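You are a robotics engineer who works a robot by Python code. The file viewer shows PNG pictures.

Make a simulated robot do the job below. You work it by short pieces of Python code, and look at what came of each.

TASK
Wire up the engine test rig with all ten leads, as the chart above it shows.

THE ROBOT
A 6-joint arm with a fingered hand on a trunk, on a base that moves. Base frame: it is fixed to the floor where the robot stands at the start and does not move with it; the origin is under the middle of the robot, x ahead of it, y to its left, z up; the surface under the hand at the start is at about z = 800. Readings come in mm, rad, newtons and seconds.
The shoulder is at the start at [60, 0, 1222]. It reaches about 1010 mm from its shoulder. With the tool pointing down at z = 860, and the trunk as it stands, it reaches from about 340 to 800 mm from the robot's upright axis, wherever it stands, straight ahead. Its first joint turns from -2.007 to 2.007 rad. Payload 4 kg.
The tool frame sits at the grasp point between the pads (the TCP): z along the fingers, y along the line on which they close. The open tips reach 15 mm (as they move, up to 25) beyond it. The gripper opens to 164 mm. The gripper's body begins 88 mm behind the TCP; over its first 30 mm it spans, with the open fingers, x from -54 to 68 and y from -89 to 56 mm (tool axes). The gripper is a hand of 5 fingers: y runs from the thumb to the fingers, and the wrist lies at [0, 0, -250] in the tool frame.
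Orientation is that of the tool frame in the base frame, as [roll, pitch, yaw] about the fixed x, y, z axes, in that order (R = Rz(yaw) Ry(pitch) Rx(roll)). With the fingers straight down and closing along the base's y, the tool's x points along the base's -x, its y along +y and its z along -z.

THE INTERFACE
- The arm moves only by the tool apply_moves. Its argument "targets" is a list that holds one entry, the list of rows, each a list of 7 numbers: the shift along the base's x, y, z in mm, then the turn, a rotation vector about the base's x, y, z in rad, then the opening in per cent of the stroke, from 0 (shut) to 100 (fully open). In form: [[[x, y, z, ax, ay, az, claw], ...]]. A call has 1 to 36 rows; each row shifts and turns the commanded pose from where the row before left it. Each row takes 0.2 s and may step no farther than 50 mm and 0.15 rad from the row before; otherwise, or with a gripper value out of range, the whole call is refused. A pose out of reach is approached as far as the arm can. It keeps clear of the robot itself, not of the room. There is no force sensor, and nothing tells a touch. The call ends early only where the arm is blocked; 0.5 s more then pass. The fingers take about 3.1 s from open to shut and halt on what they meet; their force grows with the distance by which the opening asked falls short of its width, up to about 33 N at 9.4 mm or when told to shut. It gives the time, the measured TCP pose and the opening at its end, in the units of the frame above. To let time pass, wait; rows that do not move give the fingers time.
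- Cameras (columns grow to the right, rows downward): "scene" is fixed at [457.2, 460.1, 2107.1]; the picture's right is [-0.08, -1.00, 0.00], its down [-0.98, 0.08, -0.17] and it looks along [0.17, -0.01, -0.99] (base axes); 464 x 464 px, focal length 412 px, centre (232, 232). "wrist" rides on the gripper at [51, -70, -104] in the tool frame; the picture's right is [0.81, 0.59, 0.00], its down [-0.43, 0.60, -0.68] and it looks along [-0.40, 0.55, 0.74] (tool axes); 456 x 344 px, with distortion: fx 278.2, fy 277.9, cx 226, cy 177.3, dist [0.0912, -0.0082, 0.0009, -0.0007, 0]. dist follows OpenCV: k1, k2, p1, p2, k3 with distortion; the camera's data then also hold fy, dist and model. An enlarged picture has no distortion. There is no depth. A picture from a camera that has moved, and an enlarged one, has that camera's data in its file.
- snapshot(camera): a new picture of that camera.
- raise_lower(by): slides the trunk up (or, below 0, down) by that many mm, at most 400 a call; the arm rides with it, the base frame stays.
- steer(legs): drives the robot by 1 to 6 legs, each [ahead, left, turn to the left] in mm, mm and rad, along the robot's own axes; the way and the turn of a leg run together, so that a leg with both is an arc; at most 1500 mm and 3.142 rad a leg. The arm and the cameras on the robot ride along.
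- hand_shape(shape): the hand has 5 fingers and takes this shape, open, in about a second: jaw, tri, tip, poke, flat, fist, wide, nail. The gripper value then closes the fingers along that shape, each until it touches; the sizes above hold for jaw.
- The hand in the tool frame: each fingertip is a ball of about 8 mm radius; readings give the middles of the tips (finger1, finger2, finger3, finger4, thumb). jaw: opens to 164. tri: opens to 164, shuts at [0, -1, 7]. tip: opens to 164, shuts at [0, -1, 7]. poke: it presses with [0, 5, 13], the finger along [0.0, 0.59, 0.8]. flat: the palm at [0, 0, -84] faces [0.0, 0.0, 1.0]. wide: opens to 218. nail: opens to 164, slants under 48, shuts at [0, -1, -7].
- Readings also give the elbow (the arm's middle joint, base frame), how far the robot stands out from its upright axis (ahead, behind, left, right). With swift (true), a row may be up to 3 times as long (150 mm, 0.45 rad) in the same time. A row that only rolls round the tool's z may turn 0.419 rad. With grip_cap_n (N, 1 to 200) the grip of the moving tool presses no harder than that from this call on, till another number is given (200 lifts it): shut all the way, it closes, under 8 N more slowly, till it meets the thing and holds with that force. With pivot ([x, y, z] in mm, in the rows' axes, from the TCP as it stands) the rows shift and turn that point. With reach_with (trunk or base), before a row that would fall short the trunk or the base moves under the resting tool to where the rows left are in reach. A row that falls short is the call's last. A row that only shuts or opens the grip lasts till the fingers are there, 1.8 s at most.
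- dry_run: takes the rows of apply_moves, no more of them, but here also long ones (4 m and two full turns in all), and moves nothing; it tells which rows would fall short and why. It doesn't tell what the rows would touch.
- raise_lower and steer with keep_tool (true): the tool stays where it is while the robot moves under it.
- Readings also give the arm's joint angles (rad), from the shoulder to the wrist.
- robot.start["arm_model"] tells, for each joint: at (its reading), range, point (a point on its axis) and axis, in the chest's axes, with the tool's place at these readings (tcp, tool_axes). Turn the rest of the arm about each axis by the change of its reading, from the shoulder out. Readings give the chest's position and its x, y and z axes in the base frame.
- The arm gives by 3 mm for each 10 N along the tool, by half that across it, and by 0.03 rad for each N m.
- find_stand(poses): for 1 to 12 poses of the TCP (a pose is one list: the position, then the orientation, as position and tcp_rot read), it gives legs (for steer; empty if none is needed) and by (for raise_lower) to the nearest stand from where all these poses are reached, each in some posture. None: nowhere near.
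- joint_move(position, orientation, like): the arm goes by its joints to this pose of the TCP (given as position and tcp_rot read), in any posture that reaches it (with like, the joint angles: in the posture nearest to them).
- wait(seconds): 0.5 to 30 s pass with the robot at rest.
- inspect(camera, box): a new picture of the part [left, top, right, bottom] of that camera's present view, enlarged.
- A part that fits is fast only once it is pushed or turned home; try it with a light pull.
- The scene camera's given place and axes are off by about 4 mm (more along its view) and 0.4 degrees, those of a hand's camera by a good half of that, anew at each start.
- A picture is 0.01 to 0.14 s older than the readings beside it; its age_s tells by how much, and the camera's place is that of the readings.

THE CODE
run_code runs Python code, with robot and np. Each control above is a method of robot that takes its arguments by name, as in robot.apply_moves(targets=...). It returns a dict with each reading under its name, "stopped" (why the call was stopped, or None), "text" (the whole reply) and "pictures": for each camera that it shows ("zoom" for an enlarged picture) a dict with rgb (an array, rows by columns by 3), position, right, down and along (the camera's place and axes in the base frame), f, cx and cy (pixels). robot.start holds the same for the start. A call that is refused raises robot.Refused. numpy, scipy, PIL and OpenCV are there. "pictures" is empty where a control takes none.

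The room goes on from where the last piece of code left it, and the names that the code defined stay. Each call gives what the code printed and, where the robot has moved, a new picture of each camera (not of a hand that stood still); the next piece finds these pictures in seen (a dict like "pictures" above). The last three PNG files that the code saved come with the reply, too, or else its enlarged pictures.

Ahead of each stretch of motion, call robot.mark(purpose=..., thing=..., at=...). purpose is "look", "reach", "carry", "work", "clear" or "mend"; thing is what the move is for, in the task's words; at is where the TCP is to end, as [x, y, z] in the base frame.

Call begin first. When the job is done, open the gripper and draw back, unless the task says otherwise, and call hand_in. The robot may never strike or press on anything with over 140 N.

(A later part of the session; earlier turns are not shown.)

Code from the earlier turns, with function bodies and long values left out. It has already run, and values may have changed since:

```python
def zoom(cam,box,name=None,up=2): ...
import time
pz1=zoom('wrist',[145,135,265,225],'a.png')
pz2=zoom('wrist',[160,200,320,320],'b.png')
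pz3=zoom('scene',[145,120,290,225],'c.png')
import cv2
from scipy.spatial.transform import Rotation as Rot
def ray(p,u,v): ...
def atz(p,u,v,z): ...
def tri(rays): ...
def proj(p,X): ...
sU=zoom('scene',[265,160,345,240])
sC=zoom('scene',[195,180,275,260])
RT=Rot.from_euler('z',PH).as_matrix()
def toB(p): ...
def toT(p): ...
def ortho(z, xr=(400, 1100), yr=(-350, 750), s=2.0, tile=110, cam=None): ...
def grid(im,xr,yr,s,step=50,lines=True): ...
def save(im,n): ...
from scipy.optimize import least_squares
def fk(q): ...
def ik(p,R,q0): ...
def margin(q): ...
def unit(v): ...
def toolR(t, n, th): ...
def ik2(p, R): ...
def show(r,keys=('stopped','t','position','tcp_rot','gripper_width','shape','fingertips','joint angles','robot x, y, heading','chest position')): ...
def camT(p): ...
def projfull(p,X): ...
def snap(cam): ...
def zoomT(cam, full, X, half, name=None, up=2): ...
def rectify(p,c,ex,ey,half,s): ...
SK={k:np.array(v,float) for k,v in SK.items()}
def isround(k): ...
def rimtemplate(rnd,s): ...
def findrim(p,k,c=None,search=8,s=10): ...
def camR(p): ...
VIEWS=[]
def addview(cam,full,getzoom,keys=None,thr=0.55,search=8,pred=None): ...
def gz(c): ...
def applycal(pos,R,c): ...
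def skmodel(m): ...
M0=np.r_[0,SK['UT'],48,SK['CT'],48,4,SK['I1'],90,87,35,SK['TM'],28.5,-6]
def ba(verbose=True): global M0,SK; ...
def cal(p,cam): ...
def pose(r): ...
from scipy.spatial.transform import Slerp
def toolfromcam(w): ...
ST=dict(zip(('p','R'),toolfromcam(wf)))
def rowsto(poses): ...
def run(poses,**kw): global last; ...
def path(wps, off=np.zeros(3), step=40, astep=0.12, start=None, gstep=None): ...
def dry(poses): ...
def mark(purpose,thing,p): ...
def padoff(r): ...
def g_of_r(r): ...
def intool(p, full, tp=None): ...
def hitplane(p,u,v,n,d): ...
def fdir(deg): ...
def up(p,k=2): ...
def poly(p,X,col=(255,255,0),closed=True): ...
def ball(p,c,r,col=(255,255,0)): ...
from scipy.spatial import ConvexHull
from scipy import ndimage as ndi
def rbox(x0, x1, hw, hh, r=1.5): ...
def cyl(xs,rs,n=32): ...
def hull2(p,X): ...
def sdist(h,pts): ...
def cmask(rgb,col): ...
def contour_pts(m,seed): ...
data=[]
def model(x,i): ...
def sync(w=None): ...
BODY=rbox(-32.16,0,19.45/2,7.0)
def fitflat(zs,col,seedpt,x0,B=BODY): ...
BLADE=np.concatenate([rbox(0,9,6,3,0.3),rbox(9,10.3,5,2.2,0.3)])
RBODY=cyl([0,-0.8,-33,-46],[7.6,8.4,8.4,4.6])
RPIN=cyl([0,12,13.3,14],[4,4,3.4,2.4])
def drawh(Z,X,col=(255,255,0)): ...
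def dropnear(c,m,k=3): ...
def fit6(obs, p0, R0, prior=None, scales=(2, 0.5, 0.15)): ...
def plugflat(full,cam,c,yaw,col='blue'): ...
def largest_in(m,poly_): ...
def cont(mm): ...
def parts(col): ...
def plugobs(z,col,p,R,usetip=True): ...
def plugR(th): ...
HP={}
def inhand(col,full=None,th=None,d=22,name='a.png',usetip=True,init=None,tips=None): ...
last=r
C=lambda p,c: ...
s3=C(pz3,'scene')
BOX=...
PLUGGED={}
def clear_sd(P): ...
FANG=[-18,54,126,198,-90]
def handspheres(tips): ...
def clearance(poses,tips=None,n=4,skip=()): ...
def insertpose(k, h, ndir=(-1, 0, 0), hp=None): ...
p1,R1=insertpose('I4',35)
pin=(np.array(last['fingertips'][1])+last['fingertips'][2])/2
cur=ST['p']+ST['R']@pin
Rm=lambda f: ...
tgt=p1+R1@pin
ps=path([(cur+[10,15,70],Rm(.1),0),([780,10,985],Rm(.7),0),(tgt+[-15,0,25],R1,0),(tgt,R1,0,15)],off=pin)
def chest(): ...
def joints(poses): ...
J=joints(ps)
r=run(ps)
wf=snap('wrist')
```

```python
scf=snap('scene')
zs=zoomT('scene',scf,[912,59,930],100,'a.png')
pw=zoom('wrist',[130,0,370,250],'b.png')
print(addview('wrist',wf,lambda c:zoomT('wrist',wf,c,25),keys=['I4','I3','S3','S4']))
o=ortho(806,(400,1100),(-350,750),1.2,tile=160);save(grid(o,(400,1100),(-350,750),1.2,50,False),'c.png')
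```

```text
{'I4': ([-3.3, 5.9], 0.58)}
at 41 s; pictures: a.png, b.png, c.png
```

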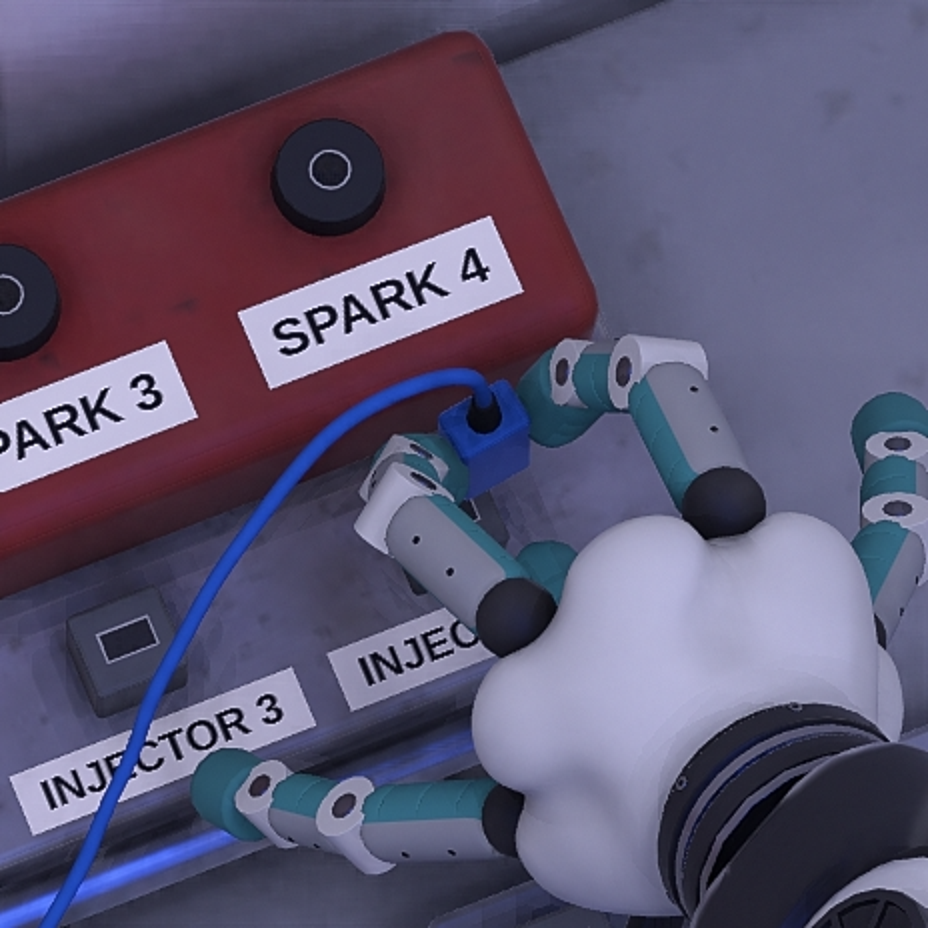

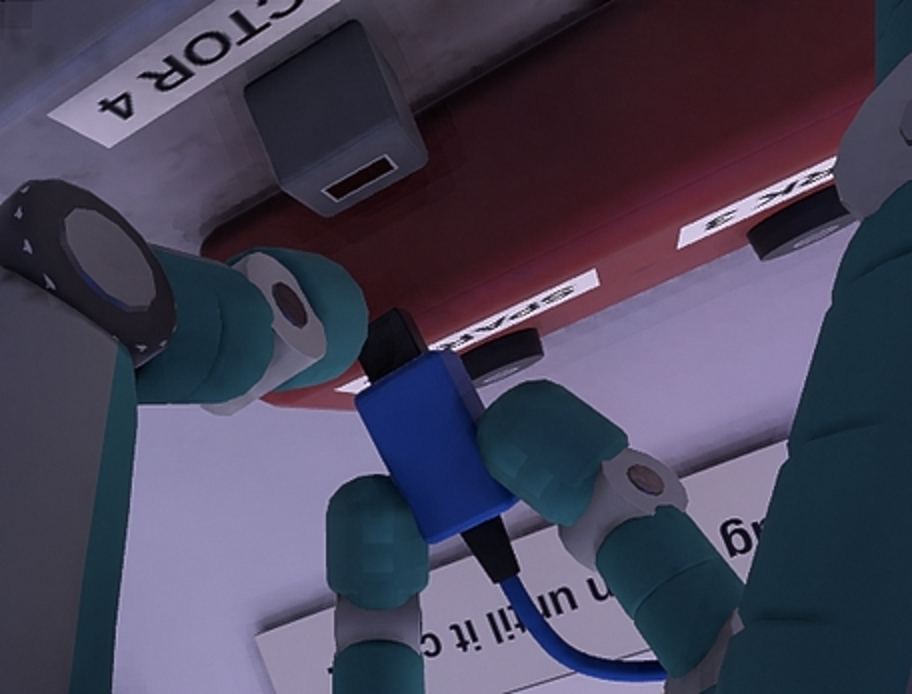

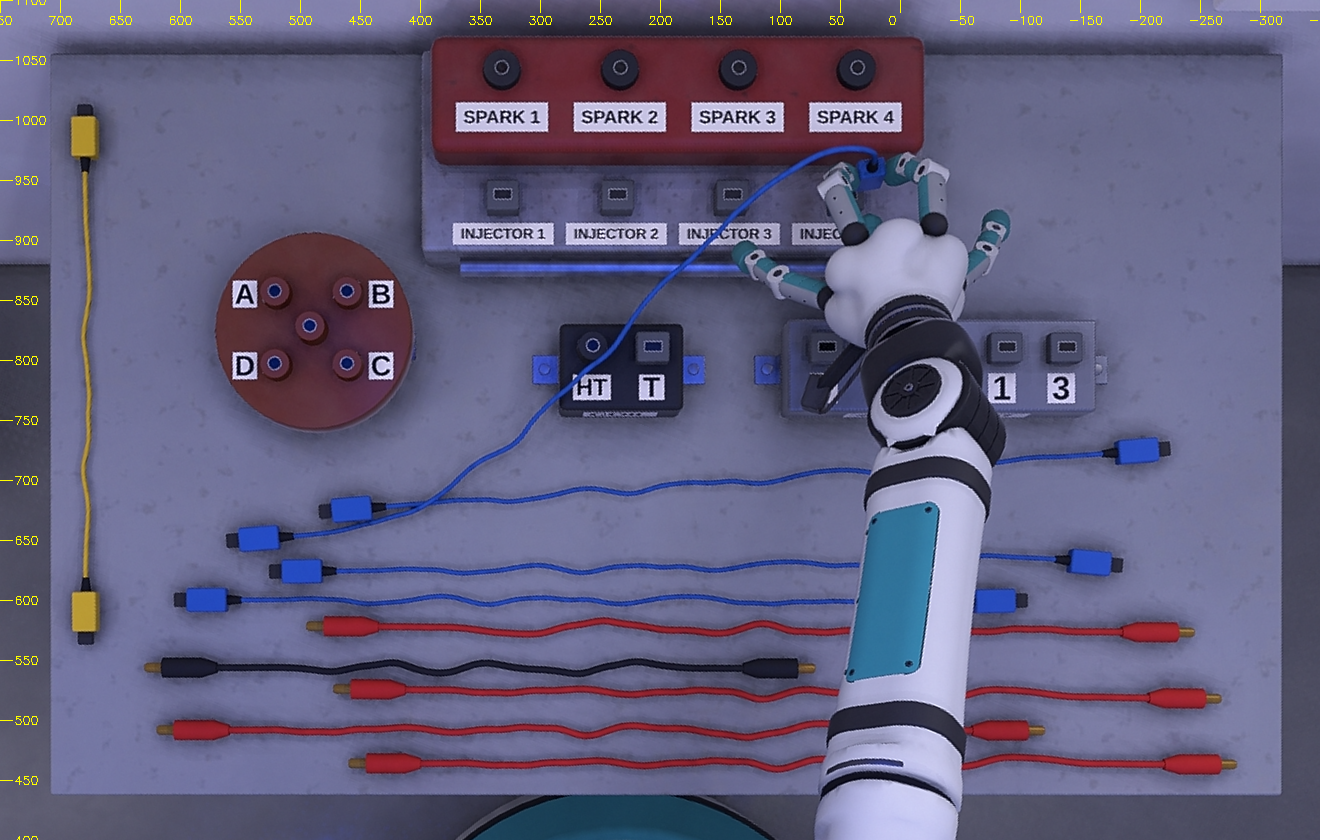

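```python
VIEWS.pop()
RELIEF=cyl([-32,-44],[4,2.7])
def allparts(col): return [BODY,BLADE,RELIEF] if col in('blue','yellow') else [RBODY,RPIN]
def rimpts(k):
    if isround(k): t=np.linspace(0,2*np.pi,48,endpoint=False);return SK[k]+5.15*np.stack([np.cos(t),np.sin(t),0*t],1)
    return SK[k]+np.array([[4.05,7.05,0],[4.05,-7.05,0],[-4.05,-7.05,0],[-4.05,7.05,0]])
def rimoffset(z,k,search=5):
    # image shift of the rim against its prediction
    uv=projfull(z,rimpts(k))-.5;sc=z['f']/np.linalg.norm(SK[k]-z['position']);m=int(search*sc)+2
    lo=np.floor(uv.min(0)-5).astype(int);hi=np.ceil(uv.max(0)+5).astype(int)
    T=np.zeros((hi-lo)[::-1],np.uint8);cv2.polylines(T,[np.round((uv-lo)*16).astype(np.int32)],True,255,1,cv2.LINE_AA,4)
    T=cv2.GaussianBlur(T.astype(np.float32),(0,0),.8);T=T-cv2.GaussianBlur(T,(0,0),2.5)
    g=z['rgb'].astype(np.float32).min(2);g=np.log(g+8);g=np.clip(cv2.GaussianBlur(g,(0,0),.6)-cv2.GaussianBlur(g,(0,0),2.5),-.15,.4)
    pad=m+200;g=np.pad(g,pad)
    if min(lo)<-190 or hi[0]>g.shape[1]-2*pad+190 or hi[1]>g.shape[0]-2*pad+190: return None,0
    w=g[lo[1]-m+pad:hi[1]+m+pad,lo[0]-m+pad:hi[0]+m+pad]
    c=cv2.matchTemplate(w,T,cv2.TM_CCORR)/np.linalg.norm(T);i,j=np.unravel_index(c.argmax(),c.shape)
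    if min(i,j)==0 or i>=c.shape[0]-1 or j>=c.shape[1]-1: return None,0
    s=c[i,j];di=.5*(c[i-1,j]-c[i+1,j])/(c[i-1,j]-2*s+c[i+1,j]);dj=.5*(c[i,j-1]-c[i,j+1])/(c[i,j-1]-2*s+c[i,j+1])
    return np.array([j+dj-m,i+di-m]),float(s/(np.linalg.norm(w[i:i+T.shape[0],j:j+T.shape[1]])+1e-6))
def shiftcam(z,d): q=dict(z);q['position']=z['position']+d;return q
def rim_shift(z,k,search=5):
    o,sc=rimoffset(z,k,search)
    if o is None: return np.zeros(3),0
    u,v=projfull(z,SK[k])[0]+o;oo,d=ray(z,u,v);e=SK[k]-oo
    return e-d*(e@d),sc
def prep(z):
    if 'feat' not in z:
        f=np.log(cv2.GaussianBlur(z['rgb'].astype(np.float32),(0,0),.7)+12);z['feat']=f
        t=cmask(z['rgb'],'teal');t=ndi.binary_opening(t,iterations=2);z['occ']=ndi.binary_dilation(t,iterations=3)
def edgeobs(z,P,p,R,rng,occ=None):
    prep(z);hs=[hull2(z,X@R.T+p) for X in P];out=[];H,W=z['occ'].shape;sc=z['f']/np.linalg.norm(z['position']-p);K=max(int(rng*sc),2)
    for i,h in enumerate(hs):
        e=np.roll(h,-1,0)-h;L=np.linalg.norm(e,axis=1);cs=np.r_[0,np.cumsum(L)];s=np.arange(0,cs[-1],max(2,.7*sc));j=np.searchsorted(cs,s,'right')-1
        pts=h[j]+e[j]*((s-cs[j])/(L[j]+1e-9))[:,None];n=np.stack([e[j,1],-e[j,0]],1)/(L[j,None]+1e-9)
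        ok=(pts[:,0]>K+2)&(pts[:,0]<W-K-2)&(pts[:,1]>K+2)&(pts[:,1]<H-K-2)
        for m,h2 in enumerate(hs):
            if m!=i: ok&=sdist(h2,pts)>.6*sc
        if occ is not None: ok&=~occ(z,pts)
        pts,n=pts[ok],n[ok]
        if len(pts)==0: continue
        ok=~z['occ'][pts[:,1].astype(int),pts[:,0].astype(int)];pts,n=pts[ok],n[ok]
        if len(pts)==0: continue
        ks=np.arange(-K-1,K+1.01,.5);q=(pts[:,None]+n[:,None]*ks[None,:,None]-.5).astype(np.float32)
        v=cv2.remap(z['feat'],q[...,0],q[...,1],cv2.INTER_LINEAR);g=np.linalg.norm(v[:,4:]-v[:,:-4],axis=2);kk=ks[2:-2]
        w=np.minimum(g,.45+.15*g)*np.exp(-.5*(kk/K)**2);b=w.argmax(1);ok=(g[np.arange(len(b)),b]>.07)&(b>0)&(b<len(kk)-1)
        out.append((z,P[i],(pts+n*kk[b][:,None])[ok]))
    return out
def hand_occ(tp,tR,tips,p):
    S,_=handspheres(tips);Cn=S[:,:3]@tR.T+tp
    def occ(z,pts):
        d=(Cn-z['position'])@z['along'];m=(d>15)&(d<(p-z['position'])@z['along']-10)
        if not m.any(): return np.zeros(len(pts),bool)
        uv=projfull(z,Cn[m]);rr=S[m,3]*z['f']/d[m]
        return (np.linalg.norm(pts[:,None]-uv[None],axis=2)<rr*(0.9 if z['f']<1500 and d.max()<500 else 1.1)).any(1)
    return occ
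def edgefit(zs,col,p,R,prior=None,rngs=(3,2,1.2,.7,.5),occ=None):
    P=allparts(col)
    for rng in rngs:
        obs=[o for z in zs for o in edgeobs(z,P,p,R,rng,occ)]
        p,R,c,q=fit6(obs,p,R,prior,scales=(rng/3,))
    n=sum(len(o[2]) for o in obs)
    return p,R,q,n
PL={}
def locate(k,col,th=None,d=24,init=None,ths=(0,),scene=True,name='a.png',rim=True,rngs=(3,2,1.2,.7,.5),dw0=None):
    wf=snap('wrist');tp,tR=toolfromcam(wf);ft=np.array(last['fingertips']);mid=(ft[1]+ft[2])/2
    if init is None: R0=HP['R'] if th is None else plugR(th);p0=HP['p'] if th is None else mid+R0[:,0]*d
    else: p0,R0=init
    c=tp+tR@(p0-R0[:,0]*10);zw=cal(zoomT('wrist',wf,c,45),'wrist');dw=np.zeros(3) if dw0 is None else dw0;sc=0
    if k and rim:
        zr=cal(zoomT('wrist',wf,SK[k],30),'wrist');d_,sc=rim_shift(zr,k)
        if sc>.35: dw=d_
    zw=shiftcam(zw,dw);tp=tp+dw;zs=[zw]
    if scene: zs.append(cal(zoomT('scene',scf,c,40),'scene'))
    rnd=col in('red','black');F=ft@tR.T+tp
    def prior(p,R):
        a=R.T@(F[1]-p);b=R.T@(F[2]-p);o=[(a[1]+b[1])*0.3,(a[2]+b[2])*0.1]
        if rnd: o.append(20*R[:,2]@tR[:,0])
        return np.array(o)
    best=None;occ=hand_occ(tp,tR,ft,c)
    for dt in ths:
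        D=Rot.from_rotvec([-np.radians(dt),0,0]).as_matrix()
        o=edgefit(zs,col,tp+tR@(mid+D@(p0-mid)),tR@D@R0,prior,rngs,occ)
        if best is None or o[2]*o[3]>best[2]*best[3]: best=o
    p,R,q,n=best;HP.update(p=tR.T@(p-tp),R=tR.T@R,col=col);t=HP['R'][:,0]
    L=14 if rnd else 10.3;PL.update(p=p,R=R,tip=p+R[:,0]*L,tp=tp,tR=tR,pin=(F[1]+F[2])/2,dw=dw)
    ims=[]
    for z in zs:
        Z=dict(z);Z['rgb']=np.clip((z['rgb']/255.)**.7*255,0,255).astype(np.uint8);u,v=projfull(Z,p-R[:,0]*10)[0];h=int(42*z['f']/np.linalg.norm(z['position']-p));kf=600/(2*h)
        M=np.array([[kf,0,300-kf*(u-.5)-.5],[0,kf,300-kf*(v-.5)-.5]]);Z['rgb']=cv2.warpAffine(Z['rgb'],M,(600,600),flags=cv2.INTER_CUBIC);Z.update(f=z['f']*kf,cx=300+kf*(z['cx']-u),cy=300+kf*(z['cy']-v))
        for X in allparts(col): drawh(Z,X@R.T+p)
        if k: poly(Z,rimpts(k),(0,255,0))
        ims.append(Z['rgb'])
    if name: save(np.hstack(ims),name)
    print('theta %.1f yaw %.1f roll %.1f q %.2f n %d'%(np.degrees(np.arctan2(t[2],-t[1])),np.degrees(np.arcsin(t[0])),np.degrees(np.arcsin(HP['R'][0,2])),q,n),'tips',*[R.T@(F[i]-p) for i in(1,2,4)],'dw',dw,round(sc,2))
    if k: print('  tip-sock',PL['tip']-SK[k],'lean(dx,dy deg)',np.degrees(np.arcsin(R[:2,0])),'twist',round(np.degrees(np.arctan2(-R[1,2],-R[0,2])),1),'pin-sock',PL['pin']-SK[k])
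t0=time.time();locate('I4','blue',th=np.radians(32),ths=(-6,0,6));print(time.time()-t0)
```

```text
theta 38.8 yaw 0.3 roll 4.6 q 0.86 n 163 tips [-23.9 -13.5   2.3] [-25.2  18.6  -0.7] [ 3.9  3.8 25.3] dw [-0.2 -4.2  1.5] 0.75
  tip-sock [-5.1 -6.1 28.2] lean(dx,dy deg) [-2.3 -4.5] twist 1.4 pin-sock [-4.4 -6.  63.2]
12.054276943206787
at 43 s; pictures: a.png
```

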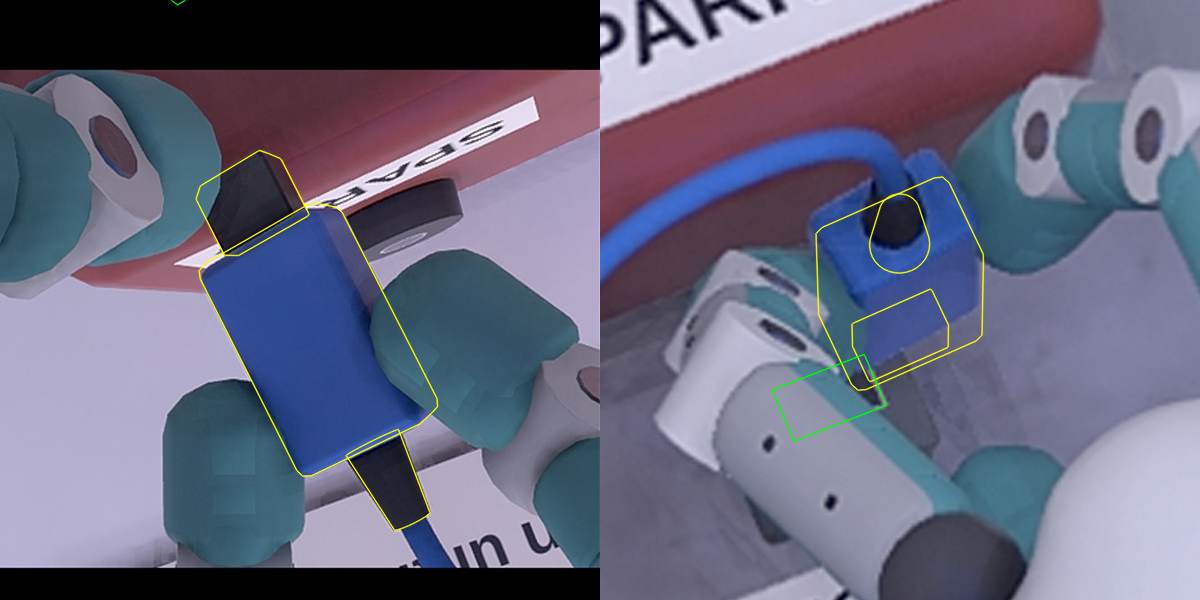

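```python
def addview2(full,keys=None,thr=.5,search=7,verbose=True):
    v=dict(cam='wrist',pos=np.array(full['position']),R=camR(full),obs={});out={};fc=cal(full,'wrist');H,W=full['rgb'].shape[:2]
    for k in keys or SK:
        if k in PLUGGED or (SK[k]-fc['position'])@fc['along']<30: continue
        u,w=projfull(fc,SK[k])[0]
        if not(6<u<W-6 and 6<w<H-6): continue
        z0=zoomT('wrist',fc,SK[k],28);z=cal(z0,'wrist');o,sc=rimoffset(z,k,search)
        if sc>thr:
            u,w=projfull(z,SK[k])[0]+o;d=v['R'].T@ray(z0,u,w)[1];v['obs'][k]=d[:2]/d[2]
            oo,d=ray(z,u,w);e=SK[k]-oo;out[k]=((e-d*(e@d)).round(1).tolist(),round(sc,2))
    if v['obs']: VIEWS.append(v)
    if verbose: print(out)
    return v
wf=snap('wrist');addview2(wf);ba()
ft=np.array(last['fingertips'])
pw=zoom('wrist',[100,70,350,258]);A=up(intool(camT(pw),wf))
for t in ft: ball(A,t,8);ball(A,t,10,(0,255,0))
A['rgb']=np.clip((A['rgb']/255.)**.7*255,0,255).astype(np.uint8);save(A['rgb'],'a.png')
```

```text
{'S3': ([1.1, -3.7, 1.2], 0.64), 'I4': ([-0.2, -4.2, 1.5], 0.73), 'S4': ([-0.3, -4.2, 1.7], 0.58)}
cost 4.5 n 134 yaw 0.17 [800.2  72.2 853.7  47.9 797.8 211.9 865.7  47.9   4.  913.2 331.  881.7  89.8  85.8  35.9 808.9 480.4 888.   28.2  -6. ]
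scene [-0.3  0.4  6.7] [-0.11, -0.01, -0.21]
wrist [-0.7  2.2  1. ] [-0.09, 0.01, -0.37]
20 [-0. -0.  0.] [-0. -0. -0.]
11 [ 0.1  0.3 -0.1] [0.4 0.6 1.4]
10 [-0.1 -0.   0.2] [-0.4 -1.2 -0.3]
2 [-0.  -0.2 -0.1] [-0.6  0.5 -0.6]
3 [-0.  -0.1  0.1] [-0.6 -0.4 -0.2]
at 47 s; pictures: a.png
```

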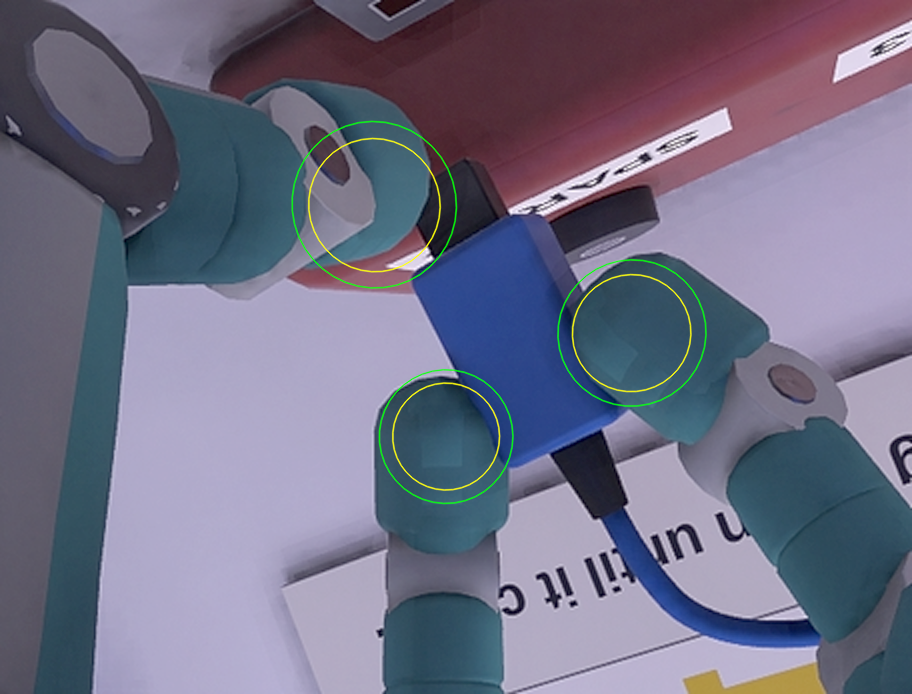

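```python
BOX={k:((b[0][0]+1.5,b[0][1]+1.5),(b[1][0]+2.7,b[1][1]+2.7),b[2]) for k,b in BOX.items()}
def prune(X): return X[ConvexHull(X).vertices]
BODY=prune(rbox(-32.1,0,9.85,7.0));BLADE=prune(np.concatenate([np.array([[x,y*a,z*b] for x,y,z in((0,6,3),(9,6,3),(10.3,5,2.2)) for a in(-1,1) for b in(-1,1)])]))
RELIEF=cyl([-32,-44],[4,2.7],16)
def support(obs,p,R):
    # fixed correspondences: model point (plug frame) and line in the image
    out=[]
    for z,B,c in obs:
        if not len(c): continue
        uv=projfull(z,B@R.T+p);vi=ConvexHull(uv).vertices;h=uv[vi];e=np.roll(h,-1,0)-h;L=np.linalg.norm(e,axis=1)+1e-9;n=np.stack([e[:,1],-e[:,0]],1)/L[:,None]
        j=(c@n.T-(h*n).sum(1)).argmax(1);f=np.clip(((c-h[j])*e[j]).sum(1)/L[j]**2,0,1)[:,None]
        out.append((z,B[vi[j]]*(1-f)+B[np.roll(vi,-1)[j]]*f,n[j],c))
    return out
def fit7(obs,p0,R0,zw,sdir,prior,sc,s0):
    S=support(obs,p0,R0)
    def M(x): return p0+x[:3],Rot.from_rotvec(x[3:6]).as_matrix()@R0
    def f(x):
        p,R=M(x);res=[]
        for z,X,n,c in S:
            sh=sdir*x[6] if z is zw else 0
            res.append(((projfull(z,X@R.T+p-sh)-c)*n).sum(1)*np.linalg.norm(z['position']-p0)/z['f'])
        res=np.concatenate(res) if res else np.zeros(0)
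        res=np.sign(res)*sc*np.sqrt(np.log1p((res/sc)**2))
        return np.r_[res,prior(p-sdir*(x[6]+s0),R),(x[6]+s0)*.25,x[:3]*.03,x[3:6]*1.]
    s=least_squares(f,np.zeros(7),x_scale=[1,1,1,.03,.03,.03,1],max_nfev=25);n=len(s.fun)-9
    return (*M(s.x),s.x[6],np.sum(abs(s.fun[:n])<.2),n)
def locate(k,col,th=None,d=24,init=None,ths=(0,),ss=(0,),scene=True,name='a.png',rim=True,rngs=(3,2,2,1.2,1.2,.7,.5,.5),dw0=None,quiet=False):
    wf=snap('wrist');tp,tR=toolfromcam(wf);ft=np.array(last['fingertips']);mid=(ft[1]+ft[2])/2
    if init is None: R0=HP['R'] if th is None else plugR(th);p0=HP['p'] if th is None else mid+R0[:,0]*d
    else: p0,R0=init
    c=tp+tR@(p0-R0[:,0]*10);zw0=cal(zoomT('wrist',cal(wf,'wrist'),c,45),'wrist');dw=np.zeros(3) if dw0 is None else dw0;sc=0
    if k and rim:
        zr=cal(zoomT('wrist',cal(wf,'wrist'),SK[k],30),'wrist');d_,sc=rim_shift(zr,k,3.5)
        if sc>.45: dw=d_
    prep(zw0);zw0=shiftcam(zw0,dw);tp=tp+dw;sdir=unit((SK[k] if k else c)-zw0['position'])
    zsc=[cal(zoomT('scene',cal(scf,'scene'),c,40),'scene')] if scene else []
    rnd=col in('red','black');F=ft@tR.T+tp
    def prior(p,R):
        a=R.T@(F[1]-p);b=R.T@(F[2]-p)
        return np.array([(a[1]+b[1])*0.15,(a[2]+b[2])*0.07,20*R[:,2]@tR[:,0] if rnd else 0])
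    best=None;P=allparts(col)
    for dt in ths:
      for s in ss:
        D=Rot.from_rotvec([-np.radians(dt),0,0]).as_matrix();p,R=tp+tR@(mid+D@(p0-mid))+s*sdir,tR@D@R0
        for rng in rngs:
            zw=shiftcam(zw0,s*sdir);occ=hand_occ(tp+s*sdir,tR,ft,c)
            obs=[o for z in [zw]+zsc for o in edgeobs(z,P,p,R,rng,occ)]
            p,R,ds,q,n=fit7(obs,p,R,zw,sdir,prior,rng/3,s);s+=ds
        if best is None or q>best[3]: best=(p,R,s,q,n)
    p,R,s,q,n=best;tp=tp+s*sdir;F=F+s*sdir;zs=[shiftcam(zw0,s*sdir)]+zsc
    HP.update(p=tR.T@(p-tp),R=tR.T@R,col=col);t=HP['R'][:,0]
    L=14 if rnd else 10.3;PL.update(p=p,R=R,tip=p+R[:,0]*L,tp=tp,tR=tR,pin=(F[1]+F[2])/2,dw=dw+s*sdir,q=q,n=n,rim=sc,wf=wf)
    ims=[]
    for z in zs:
        Z=dict(z);Z['rgb']=np.clip((z['rgb']/255.)**.7*255,0,255).astype(np.uint8);u,v=projfull(Z,p-R[:,0]*8)[0];h=int((40 if z is zs[0] else 30)*z['f']/np.linalg.norm(z['position']-p));kf=520/(2*h)
        M=np.array([[kf,0,260-kf*(u-.5)-.5],[0,kf,260-kf*(v-.5)-.5]]);Z['rgb']=cv2.warpAffine(Z['rgb'],M,(520,520),flags=cv2.INTER_CUBIC);Z.update(f=z['f']*kf,cx=260+kf*(z['cx']-u),cy=260+kf*(z['cy']-v))
        for X in P: drawh(Z,X@R.T+p)
        if k: poly(Z,rimpts(k),(0,255,0))
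        ims.append(Z['rgb'])
    if name: save(np.hstack(ims),name)
    if quiet: return
    print('theta %.1f yaw %.1f roll %.1f q %d/%d'%(np.degrees(np.arctan2(t[2],-t[1])),np.degrees(np.arcsin(t[0])),np.degrees(np.arcsin(HP['R'][0,2])),q,n),'tips',*[R.T@(F[i]-p) for i in(1,2,4)],'dw',PL['dw'],round(sc,2))
    if k: print('  tip-sock',PL['tip']-SK[k],'lean',np.degrees(np.arcsin(R[:2,0])),'twist',round(np.degrees(np.arctan2(-R[1,2],-R[0,2])),1),'pin-sock',PL['pin']-SK[k])
t0=time.time();locate('I4','blue',th=np.radians(34),ths=(-6,0,6),ss=(-2,0,2));print(time.time()-t0)
```

```text
theta 38.3 yaw 0.3 roll 5.9 q 158/167 tips [-22.2 -14.8   4.5] [-23.6  17.2   0.6] [ 5.7  3.  26.7] dw [ 2.4 -0.6 -1. ] 0.71
  tip-sock [-3.  -6.5 27.6] lean [-2.8 -4.5] twist -0.1 pin-sock [-3.9 -5.1 60.8]
9.331315755844116
at 49 s; pictures: a.png
```

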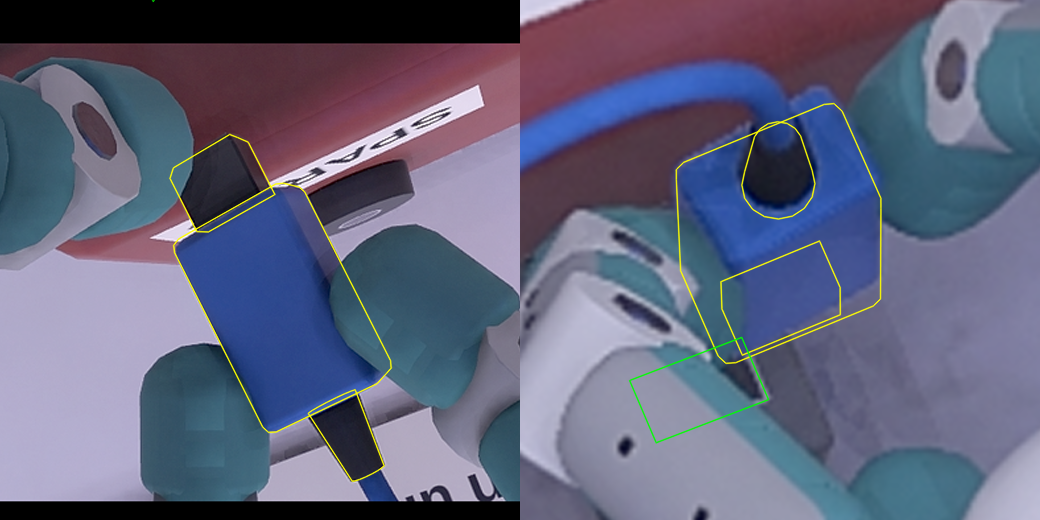

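```python
z=cal(zoomT('scene',cal(scf,'scene'),PL['p'],40),'scene');ft=np.array(last['fingertips'])
occ=hand_occ(PL['tp'],PL['tR'],ft,PL['p']-PL['R'][:,0]*10)
o=edgeobs(z,allparts('blue'),PL['p'],PL['R'],3,occ);print([len(x[2]) for x in o],z['f'],z['rgb'].shape)
o2=edgeobs(z,allparts('blue'),PL['p'],PL['R'],3,None);print([len(x[2]) for x in o2])
u,v=projfull(z,PL['p'])[0].astype(int);im=z['rgb'].copy();im[z['occ']]=im[z['occ']]//2
im=cv2.resize(im[v-70:v+50,u-60:u+60],None,fx=7,fy=7,interpolation=cv2.INTER_CUBIC)
for oo,c in((o2,(255,0,0)),(o,(255,255,0))):
  for x in oo:
    for q in x[2]: cv2.circle(im,(int((q[0]-u+60)*7),int((q[1]-v+70)*7)),2,c,-1)
save(im,'a.png')
```

```text
[33] 2480.9 (464, 464, 3)
[41]
at 51 s; pictures: a.png
```

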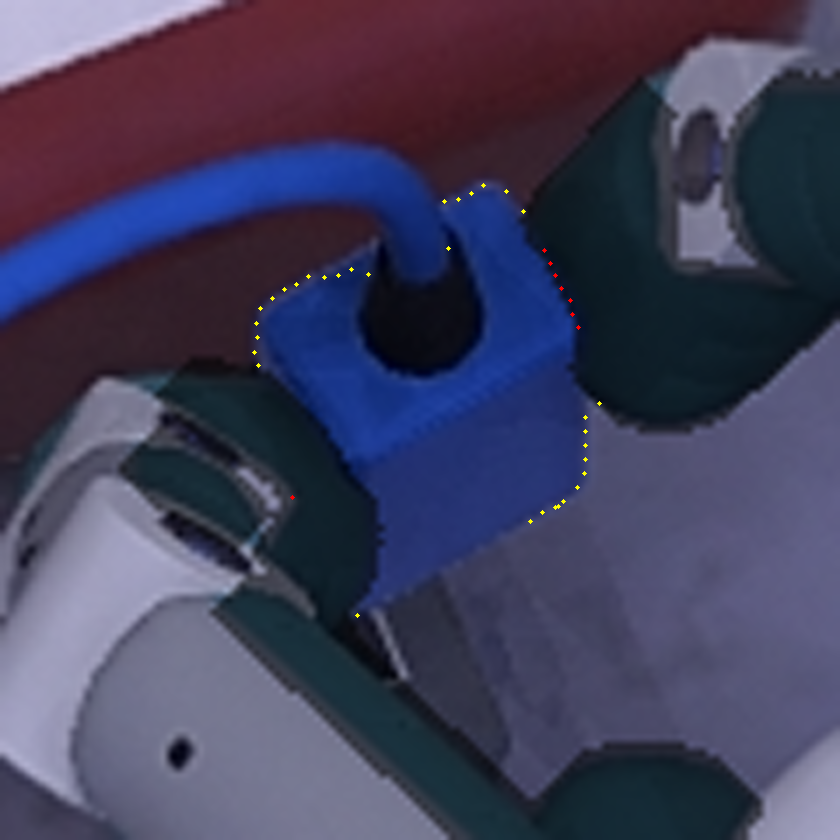

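```python
def edgeobs(z,P,p,R,rng,occ=None,idx=False):
    prep(z);hs=[hull2(z,X@R.T+p) for X in P];out=[];H,W=z['occ'].shape;sc=z['f']/np.linalg.norm(z['position']-p);K=max(int(rng*sc),2)
    cx=(z['position']-p)@R[:,0]
    front={0:[m for m in range(1,len(P)) if (cx>0 if m==1 else cx<-32)],1:[0] if cx<0 else [],2:[0] if cx>-32 else []}
    for i,h in enumerate(hs):
        e=np.roll(h,-1,0)-h;L=np.linalg.norm(e,axis=1);cs=np.r_[0,np.cumsum(L)];s=np.arange(0,cs[-1],max(1.2,.7*sc));j=np.searchsorted(cs,s,'right')-1
        pts=h[j]+e[j]*((s-cs[j])/(L[j]+1e-9))[:,None];n=np.stack([e[j,1],-e[j,0]],1)/(L[j,None]+1e-9)
        ok=(pts[:,0]>K+2)&(pts[:,0]<W-K-2)&(pts[:,1]>K+2)&(pts[:,1]<H-K-2)
        for m in front[i]: ok&=sdist(hs[m],pts)>max(.6,.7*rng)*sc
        if i==2 or (i==0 and len(P)==2):   # leave out where the cable comes out
            xe=-44 if i==2 else -46;q=projfull(z,[p+R[:,0]*(xe-1),p+R[:,0]*(xe-6)])
            ok&=np.linalg.norm(pts[:,None]-q[None],axis=2).min(1)>(3.2 if i==2 else 4)*sc
        if occ is not None: ok&=~occ(z,pts)
        pts,n=pts[ok],n[ok]
        if len(pts)==0: continue
        ok=~z['occ'][pts[:,1].astype(int),pts[:,0].astype(int)];pts,n=pts[ok],n[ok]
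        if len(pts)==0: continue
        ks=np.arange(-K-1,K+1.01,.25);q=(pts[:,None]+n[:,None]*ks[None,:,None]-.5).astype(np.float32)
        v=cv2.remap(z['feat'],q[...,0],q[...,1],cv2.INTER_CUBIC);g=np.linalg.norm(v[:,8:]-v[:,:-8],axis=2)/(v[:,8:]+v[:,:-8]+60).mean(2).mean(1,keepdims=True)*2;kk=ks[4:-4]
        pk=np.zeros(g.shape,bool);pk[:,1:-1]=(g[:,1:-1]>=g[:,:-2])&(g[:,1:-1]>=g[:,2:])&(g[:,1:-1]>.06)
        w=pk*np.minimum(g,.3+.15*g)*np.exp(-.5*(kk/K)**2);b=w.argmax(1);ok=w.max(1)>0
        out.append((z,i if idx else P[i],(pts+n*kk[b][:,None])[ok]))
    return out
def prep(z):
    if 'feat' not in z:
        z['feat']=cv2.GaussianBlur(z['rgb'].astype(np.float32),(0,0),.7)
        t=cmask(z['rgb'],'teal');t=ndi.binary_opening(t,iterations=2);z['occ']=ndi.binary_dilation(t,iterations=2)
def rbox2(x0,x1,hw,hh,r):
    d=[np.array([np.cos(a)*np.cos(b),np.sin(a)*np.cos(b),np.sin(b)]) for a in np.radians([0,30,60,90]) for b in np.radians([0,30,60])]+[np.array([0,0,1.])]
    c=np.array([(x1-x0)/2,hw,hh])-r
    return np.array([(c+r*e)*[a,b,cc] for a in(-1,1) for b in(-1,1) for cc in(-1,1) for e in d])+[(x0+x1)/2,0,0]
def mk(d): return [rbox2(-d[0],0,d[1]/2,d[2]/2,d[3]),np.array([[x,y*a,z*b] for x,y,z in((0,d[4]/2,d[5]/2),(d[6]-d[7],d[4]/2,d[5]/2),(d[6],d[4]/2-d[7],d[5]/2-d[7])) for a in(-1,1) for b in(-1,1)]),cyl([-d[0],-d[0]-d[8]],[d[9],d[10]],16)]
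D0=np.array([32,20,14,2,12,6,10.5,1,12,4,2.7])
zw=cal(zoomT('wrist',cal(snap('wrist'),'wrist'),PL['p']-10*PL['R'][:,0],45),'wrist')
sets=[[zw],[z]]+[[d[1]] for d in (data[0],data[1],data[3])]
poses=[(PL['p']-PL['dw'],PL['R']),(PL['p']+[1.5,0,0],PL['R']@Rot.from_euler('x',-.06).as_matrix())]+[(np.array([*x,807.3]),Rot.from_euler('z',-1.57).as_matrix()) for x in((597.1,-93.5),(628.9,-174.4),(649,-95.9))]
for s_ in sets:
    for q in s_: q.pop('feat',None)
for rng in (2,1.2,1,.6,.6,.5):
    P=mk(D0);OB=[[o for q in s_ for o in edgeobs(q,P,*po,rng,idx=True)] for s_,po in zip(sets,poses)]
    def unpack(x):
        out=[(po[0]+x[11+6*i:14+6*i],Rot.from_rotvec(x[14+6*i:17+6*i]).as_matrix()@po[1]) for i,po in enumerate(poses)];return out
    def f(x):
        P=mk(x[:11]);res=[];PP=unpack(x)
        for i,((p,R),ob) in enumerate(zip(PP,OB)):
            res+=[sdist(hull2(q,P[j]@R.T+p),c)*np.linalg.norm(q['position']-p)/q['f'] for q,j,c in ob if len(c)]
            if i>=2: res+=[R[2,:2]*100,[p[2]-807.3]]
        res+=[Rot.from_matrix(PP[0][1]@PP[1][1].T).as_rotvec()*20,[PP[1][0][2]-PP[0][0][2]]]
        return np.concatenate(res)
    s=least_squares(f,np.r_[D0,np.zeros(30)],loss='soft_l1',f_scale=.1,x_scale=np.r_[np.ones(11),np.tile([1,1,1,.03,.03,.03],5)],max_nfev=15)
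    D0=s.x[:11];poses=unpack(s.x)
print(D0.round(2).tolist());
for p,R in poses[:2]: print(p-SK['I4'],np.degrees(np.arcsin(R[:2,0])),np.degrees(np.arctan2(-R[1,2],-R[0,2])))
ims=[]
for q,(p,R) in zip([zw,z,data[1][1]],[poses[0],poses[1],poses[3]]):
    k=2 if q is not z else 6;Z=up(q,k);Z['rgb']=np.clip((Z['rgb']/255.)**.7*255,0,255).astype(np.uint8)
    for X in mk(D0): drawh(Z,X@R.T+p)
    u,v=projfull(Z,p-R[:,0]*16)[0].astype(int);ims.append(Z['rgb'][max(v-300,0):max(v-300,0)+600,u-240:u+240])
save(np.hstack(ims),'a.png')
```

```text
[32.99, 19.97, 14.14, 2.12, 11.86, 6.04, 11.0, 1.09, 15.65, 4.35, 2.48]
[-1.2 -6.  38.2] [-2.3 -4.7] 7.690530568838514
[-1.5 -5.9 38.2] [-2.7 -4.3] 7.854408071731738
Traceback (most recent call last):
  File "code39", line 60, in <module>
    save(np.hstack(ims),'a.png')
         ~~~~~~~~~^^^^^
ValueError: all the input array dimensions except for the concatenation axis must match exactly, but along dimension 0, the array at index 0 has size 587 and the array at index 1 has size 600
at 53 s; pictures: 195_zoom.png
```

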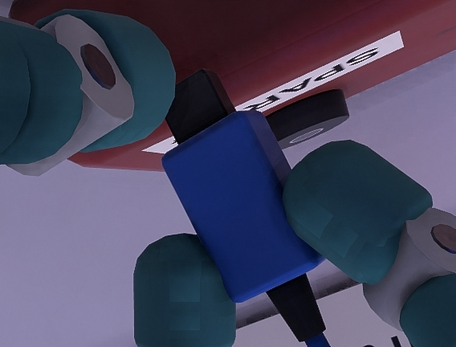

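```python
BODY,BLADE,RELIEF=[prune(x) for x in mk([33,20,14.1,2.1,11.9,6,11,1.1,12,4.35,2.9])]
import inspect as _i
_loc=locate
def TIPL(col): return 14 if col in('red','black') else 11
p,R=poses[0];tp,tR=toolfromcam(snap('wrist'));HP.update(p=tR.T@(p-tp),R=tR.T@R)
t0=time.time();locate('I4','blue');print(time.time()-t0)
```

```text
theta 38.6 yaw 0.2 roll -1.6 q 268/269 tips [-22.8 -16.5   5.7] [-24.   15.7   6.1] [ 5.1 -1.8 30.3] dw [-0.  -0.2  0.1] 0.7
  tip-sock [-1.9 -7.  28. ] lean [-2.5 -4.7] twist 7.5 pin-sock [-6.3 -4.6 61.9]
5.96768593788147
at 56 s; pictures: a.png
```

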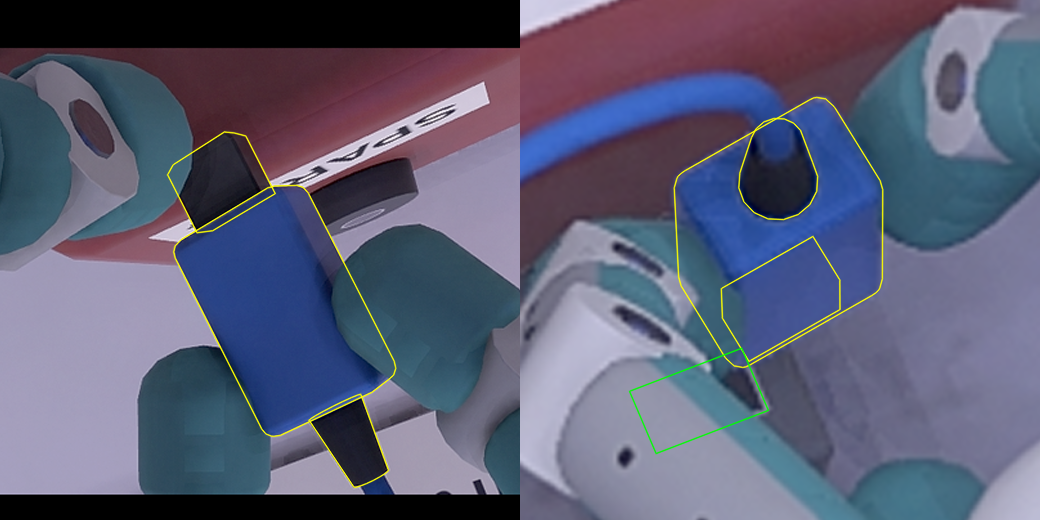

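```python
YAW=M0[0]
def wantR(nd=None):
    t=np.array([0,0,-1.]);n=unit(nd) if nd is not None else np.array([-np.cos(YAW),-np.sin(YAW),0]);return np.stack([t,np.cross(n,t),n],1)
def alignpose(k,h,nd=None,rot=True,off=(0,0)):
    # commanded tool pose that puts the plug's tip h above socket k
    L=TIPL(HP['col']);tip=PL['p']+PL['R'][:,0]*L
    D=wantR(nd)@PL['R'].T if rot else np.eye(3)
    tp=SK[k]+[off[0],off[1],h]+D@(PL['tp']-tip)
    return ST['p']+(tp-PL['tp']),D@ST['R']
p1,R1=alignpose('I4',2)
ps=path([(p1+[0,0,10],R1,0,12),(p1,R1,0,6)])
print(clearance(ps),clearance([(p1-[0,0,13],R1,0)]))
mark('carry','blue plug to INJECTOR 4',p1)
r=run(ps);locate('I4','blue')
```

```text
[('I4', (9.5, 'f5', 4)), ('engine', (13.0, 'f1', 4)), ('I3', (13.9, 'f1', 3)), ('cover', (22.7, 'f2', 4))] [('engine', (0.0, 'f1', 0)), ('I4', (8.7, 'f5', 0)), ('rail', (11.5, 'f1', 0)), ('I3', (13.9, 'f1', 0))]
t 57.0 err [ 0.4 -0.3  1.8] rot mrad [-4.7  0.2 -0.1] w 36.6 q [0.216, 0.567, 0.0, 1.611, 1.148, 0.169, -1.271]
theta 37.8 yaw 0.6 roll -1.2 q 258/267 tips [-22.7 -16.4   5.6] [-24.2  15.8   5.7] [ 5.4 -1.4 29.6] dw [0.7 0.2 1.2] 0.45
  tip-sock [0.3 0.1 2.3] lean [-0.6  0.5] twist -0.5 pin-sock [-5.   0.1 36.2]
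at 58 s; pictures: scene, wrist, a.png
```

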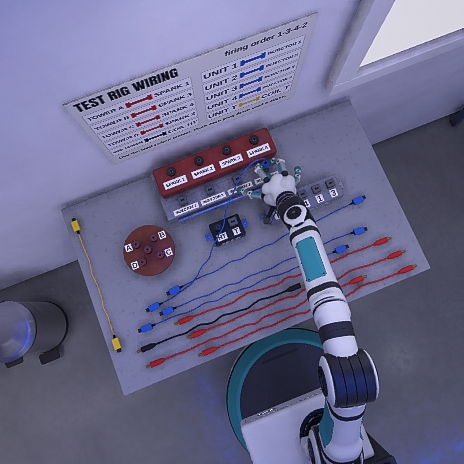

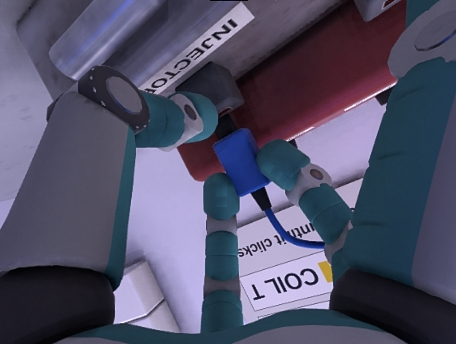

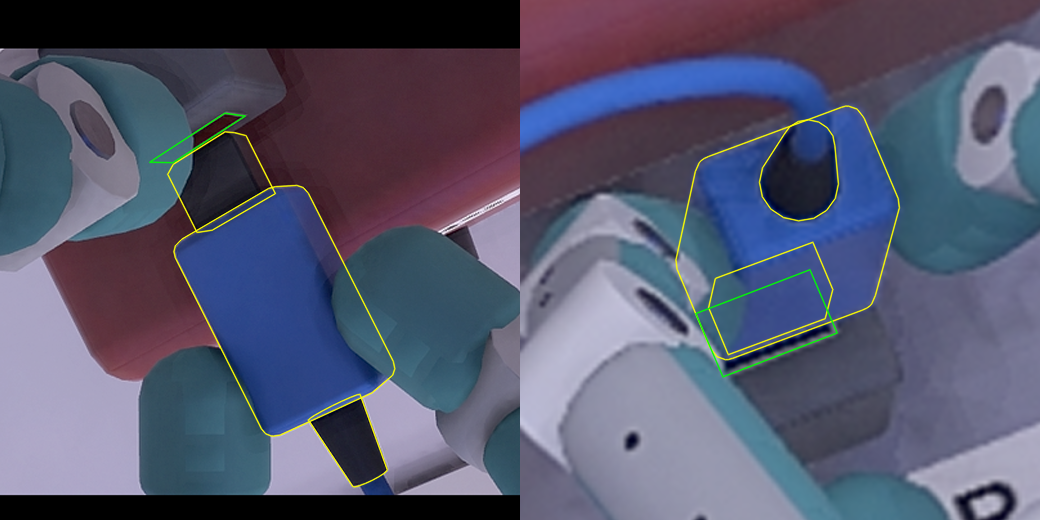

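```python
p0=ST['p'].copy();R=ST['R']
ps=[(p0+[-.2,0,-d],R,0) for d in (2,4,6,7.5)]
mark('work','blue plug into INJECTOR 4',ps[-1][0])
r=run(ps);show(r,('fingertips',));locate('I4','blue',dw0=PL['dw'])
```

```text
t 58.7 err [-1.  -0.6  3.4] rot mrad [-6.7  0.2 -0.1] w 36.7 q [0.216, 0.578, 0.0, 1.614, 1.227, 0.164, -1.351]
fingertips [[93.9, -30.3, 2.6], [15.8, 19.0, 5.5], [-16.6, 19.2, 5.0], [-93.5, -30.1, 2.7], [0.2, -19.1, 3.9]]
theta 38.1 yaw 1.8 roll -2.8 q 207/229 tips [-20.4 -17.1   3.7] [-21.9  15.2   5.5] [ 8.1 -1.8 29.2] dw [-0.1  0.5  1.4] 0.4
  tip-sock [-0.   1.2 -2.3] lean [-0.3  1.6] twist 1.1 pin-sock [-4.5  1.2 29.2]
at 59 s; pictures: scene, wrist, a.png
```

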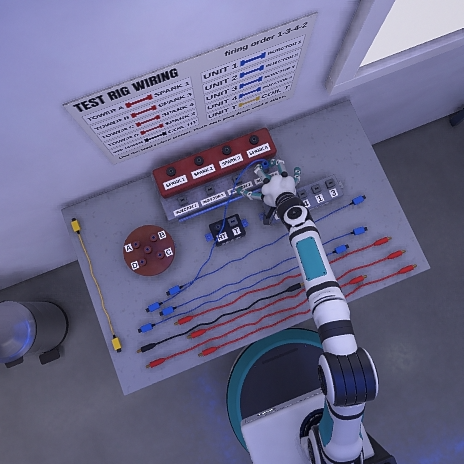

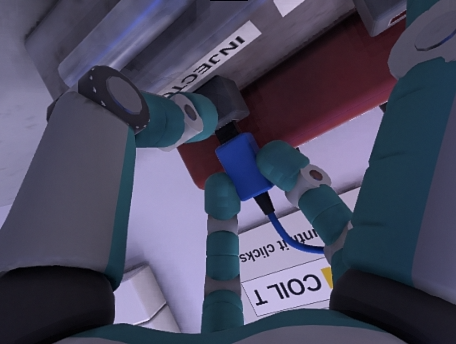

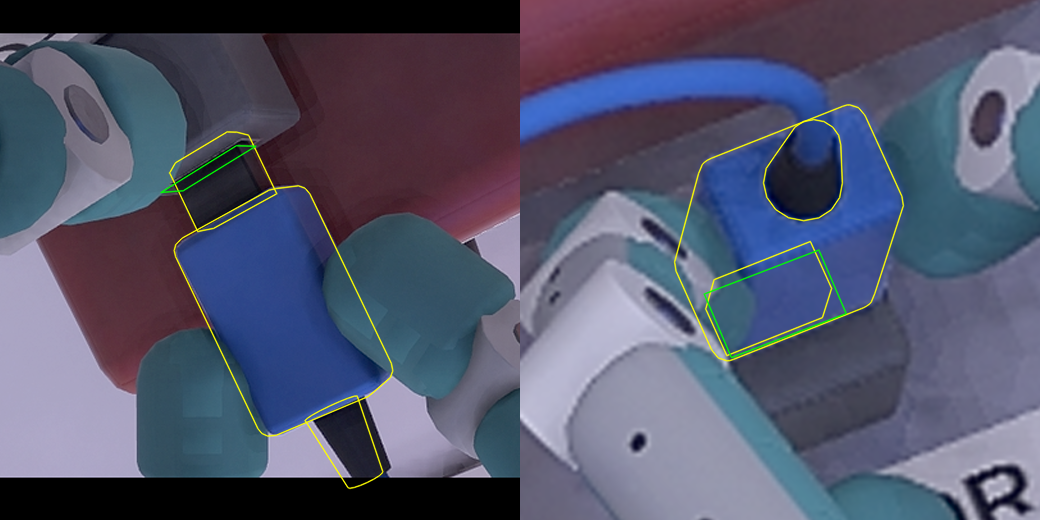

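```python
locate('I4','blue',dw0=np.array([0.3,0,1.2]),rngs=(4,3,3,2,2,1.2,1.2,.7,.5),rim=False)
def look(cam,X,half,name,k=2,g=.6):
    full=cal(snap(cam),cam);z=zoomT(cam,full,X,half);Z=up(z,k);save(np.clip((Z['rgb']/255.)**g*255,0,255).astype(np.uint8),name);return cal(Z,cam)
_=look('wrist',SK['I4']+[0,0,8],22,'b.png')
```

```text
theta 38.0 yaw -0.0 roll -2.4 q 205/253 tips [-21.1 -16.5   4. ] [-21.6  15.8   5.6] [ 7.9 -2.  29.3] dw [-0.2  0.2  1.3] 0
  tip-sock [-0.   0.4 -2.6] lean [-0.5 -0.2] twist 0.8 pin-sock [-4.5  0.8 29.1]
at 63 s; pictures: a.png, b.png
```

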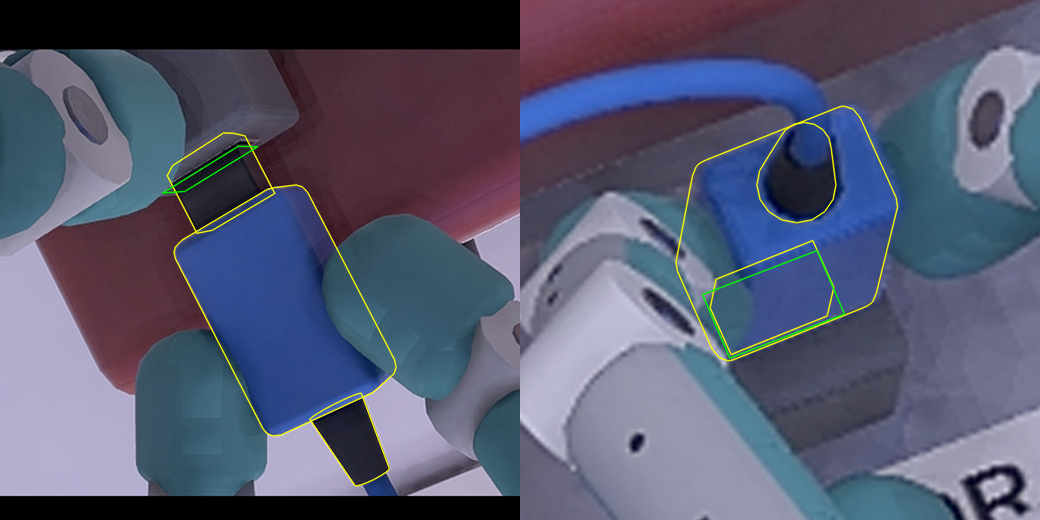

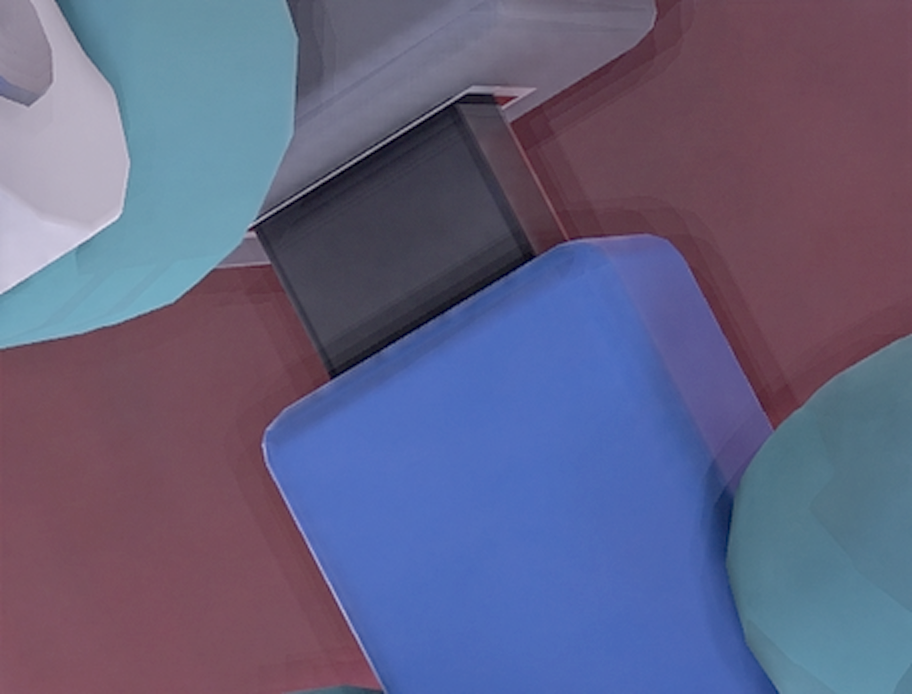

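```python
p0=ST['p'].copy();R=ST['R']
ps=[(p0+[.3*d/5,-.5*d/5,-d],R,0) for d in (1.7,3.4,5)]
mark('work','blue plug into INJECTOR 4',ps[-1][0])
r=run(ps);show(r,('fingertips',));locate('I4','blue',dw0=np.array([0.,0,1.2]),rngs=(4,3,3,2,2,1.2,1.2,.7,.5),rim=False)
_=look('wrist',SK['I4']+[0,0,8],22,'b.png')
```

```text
t 63.8 err [-0.2  1.3  3.8] rot mrad [-4.7  0.2 -0.1] w 36.7 q [0.216, 0.585, 0.0, 1.618, 1.285, 0.162, -1.408]
fingertips [[93.9, -30.3, 2.6], [15.9, 18.8, 5.0], [-16.6, 19.2, 5.0], [-93.5, -30.1, 2.7], [0.2, -19.1, 3.9]]
theta 40.5 yaw -0.0 roll -2.5 q 163/191 tips [-18.5 -14.7  -0.6] [-18.8  17.8   0.5] [ 9.6 -0.1 25.4] dw [ 5.4 -2.   0.3] 0
  tip-sock [ 1.1 -0.5 -5.8] lean [ 2.1 -0.2] twist 0.8 pin-sock [ 0.2 -2.  23.1]
at 65 s; pictures: scene, wrist, a.png, b.png
```

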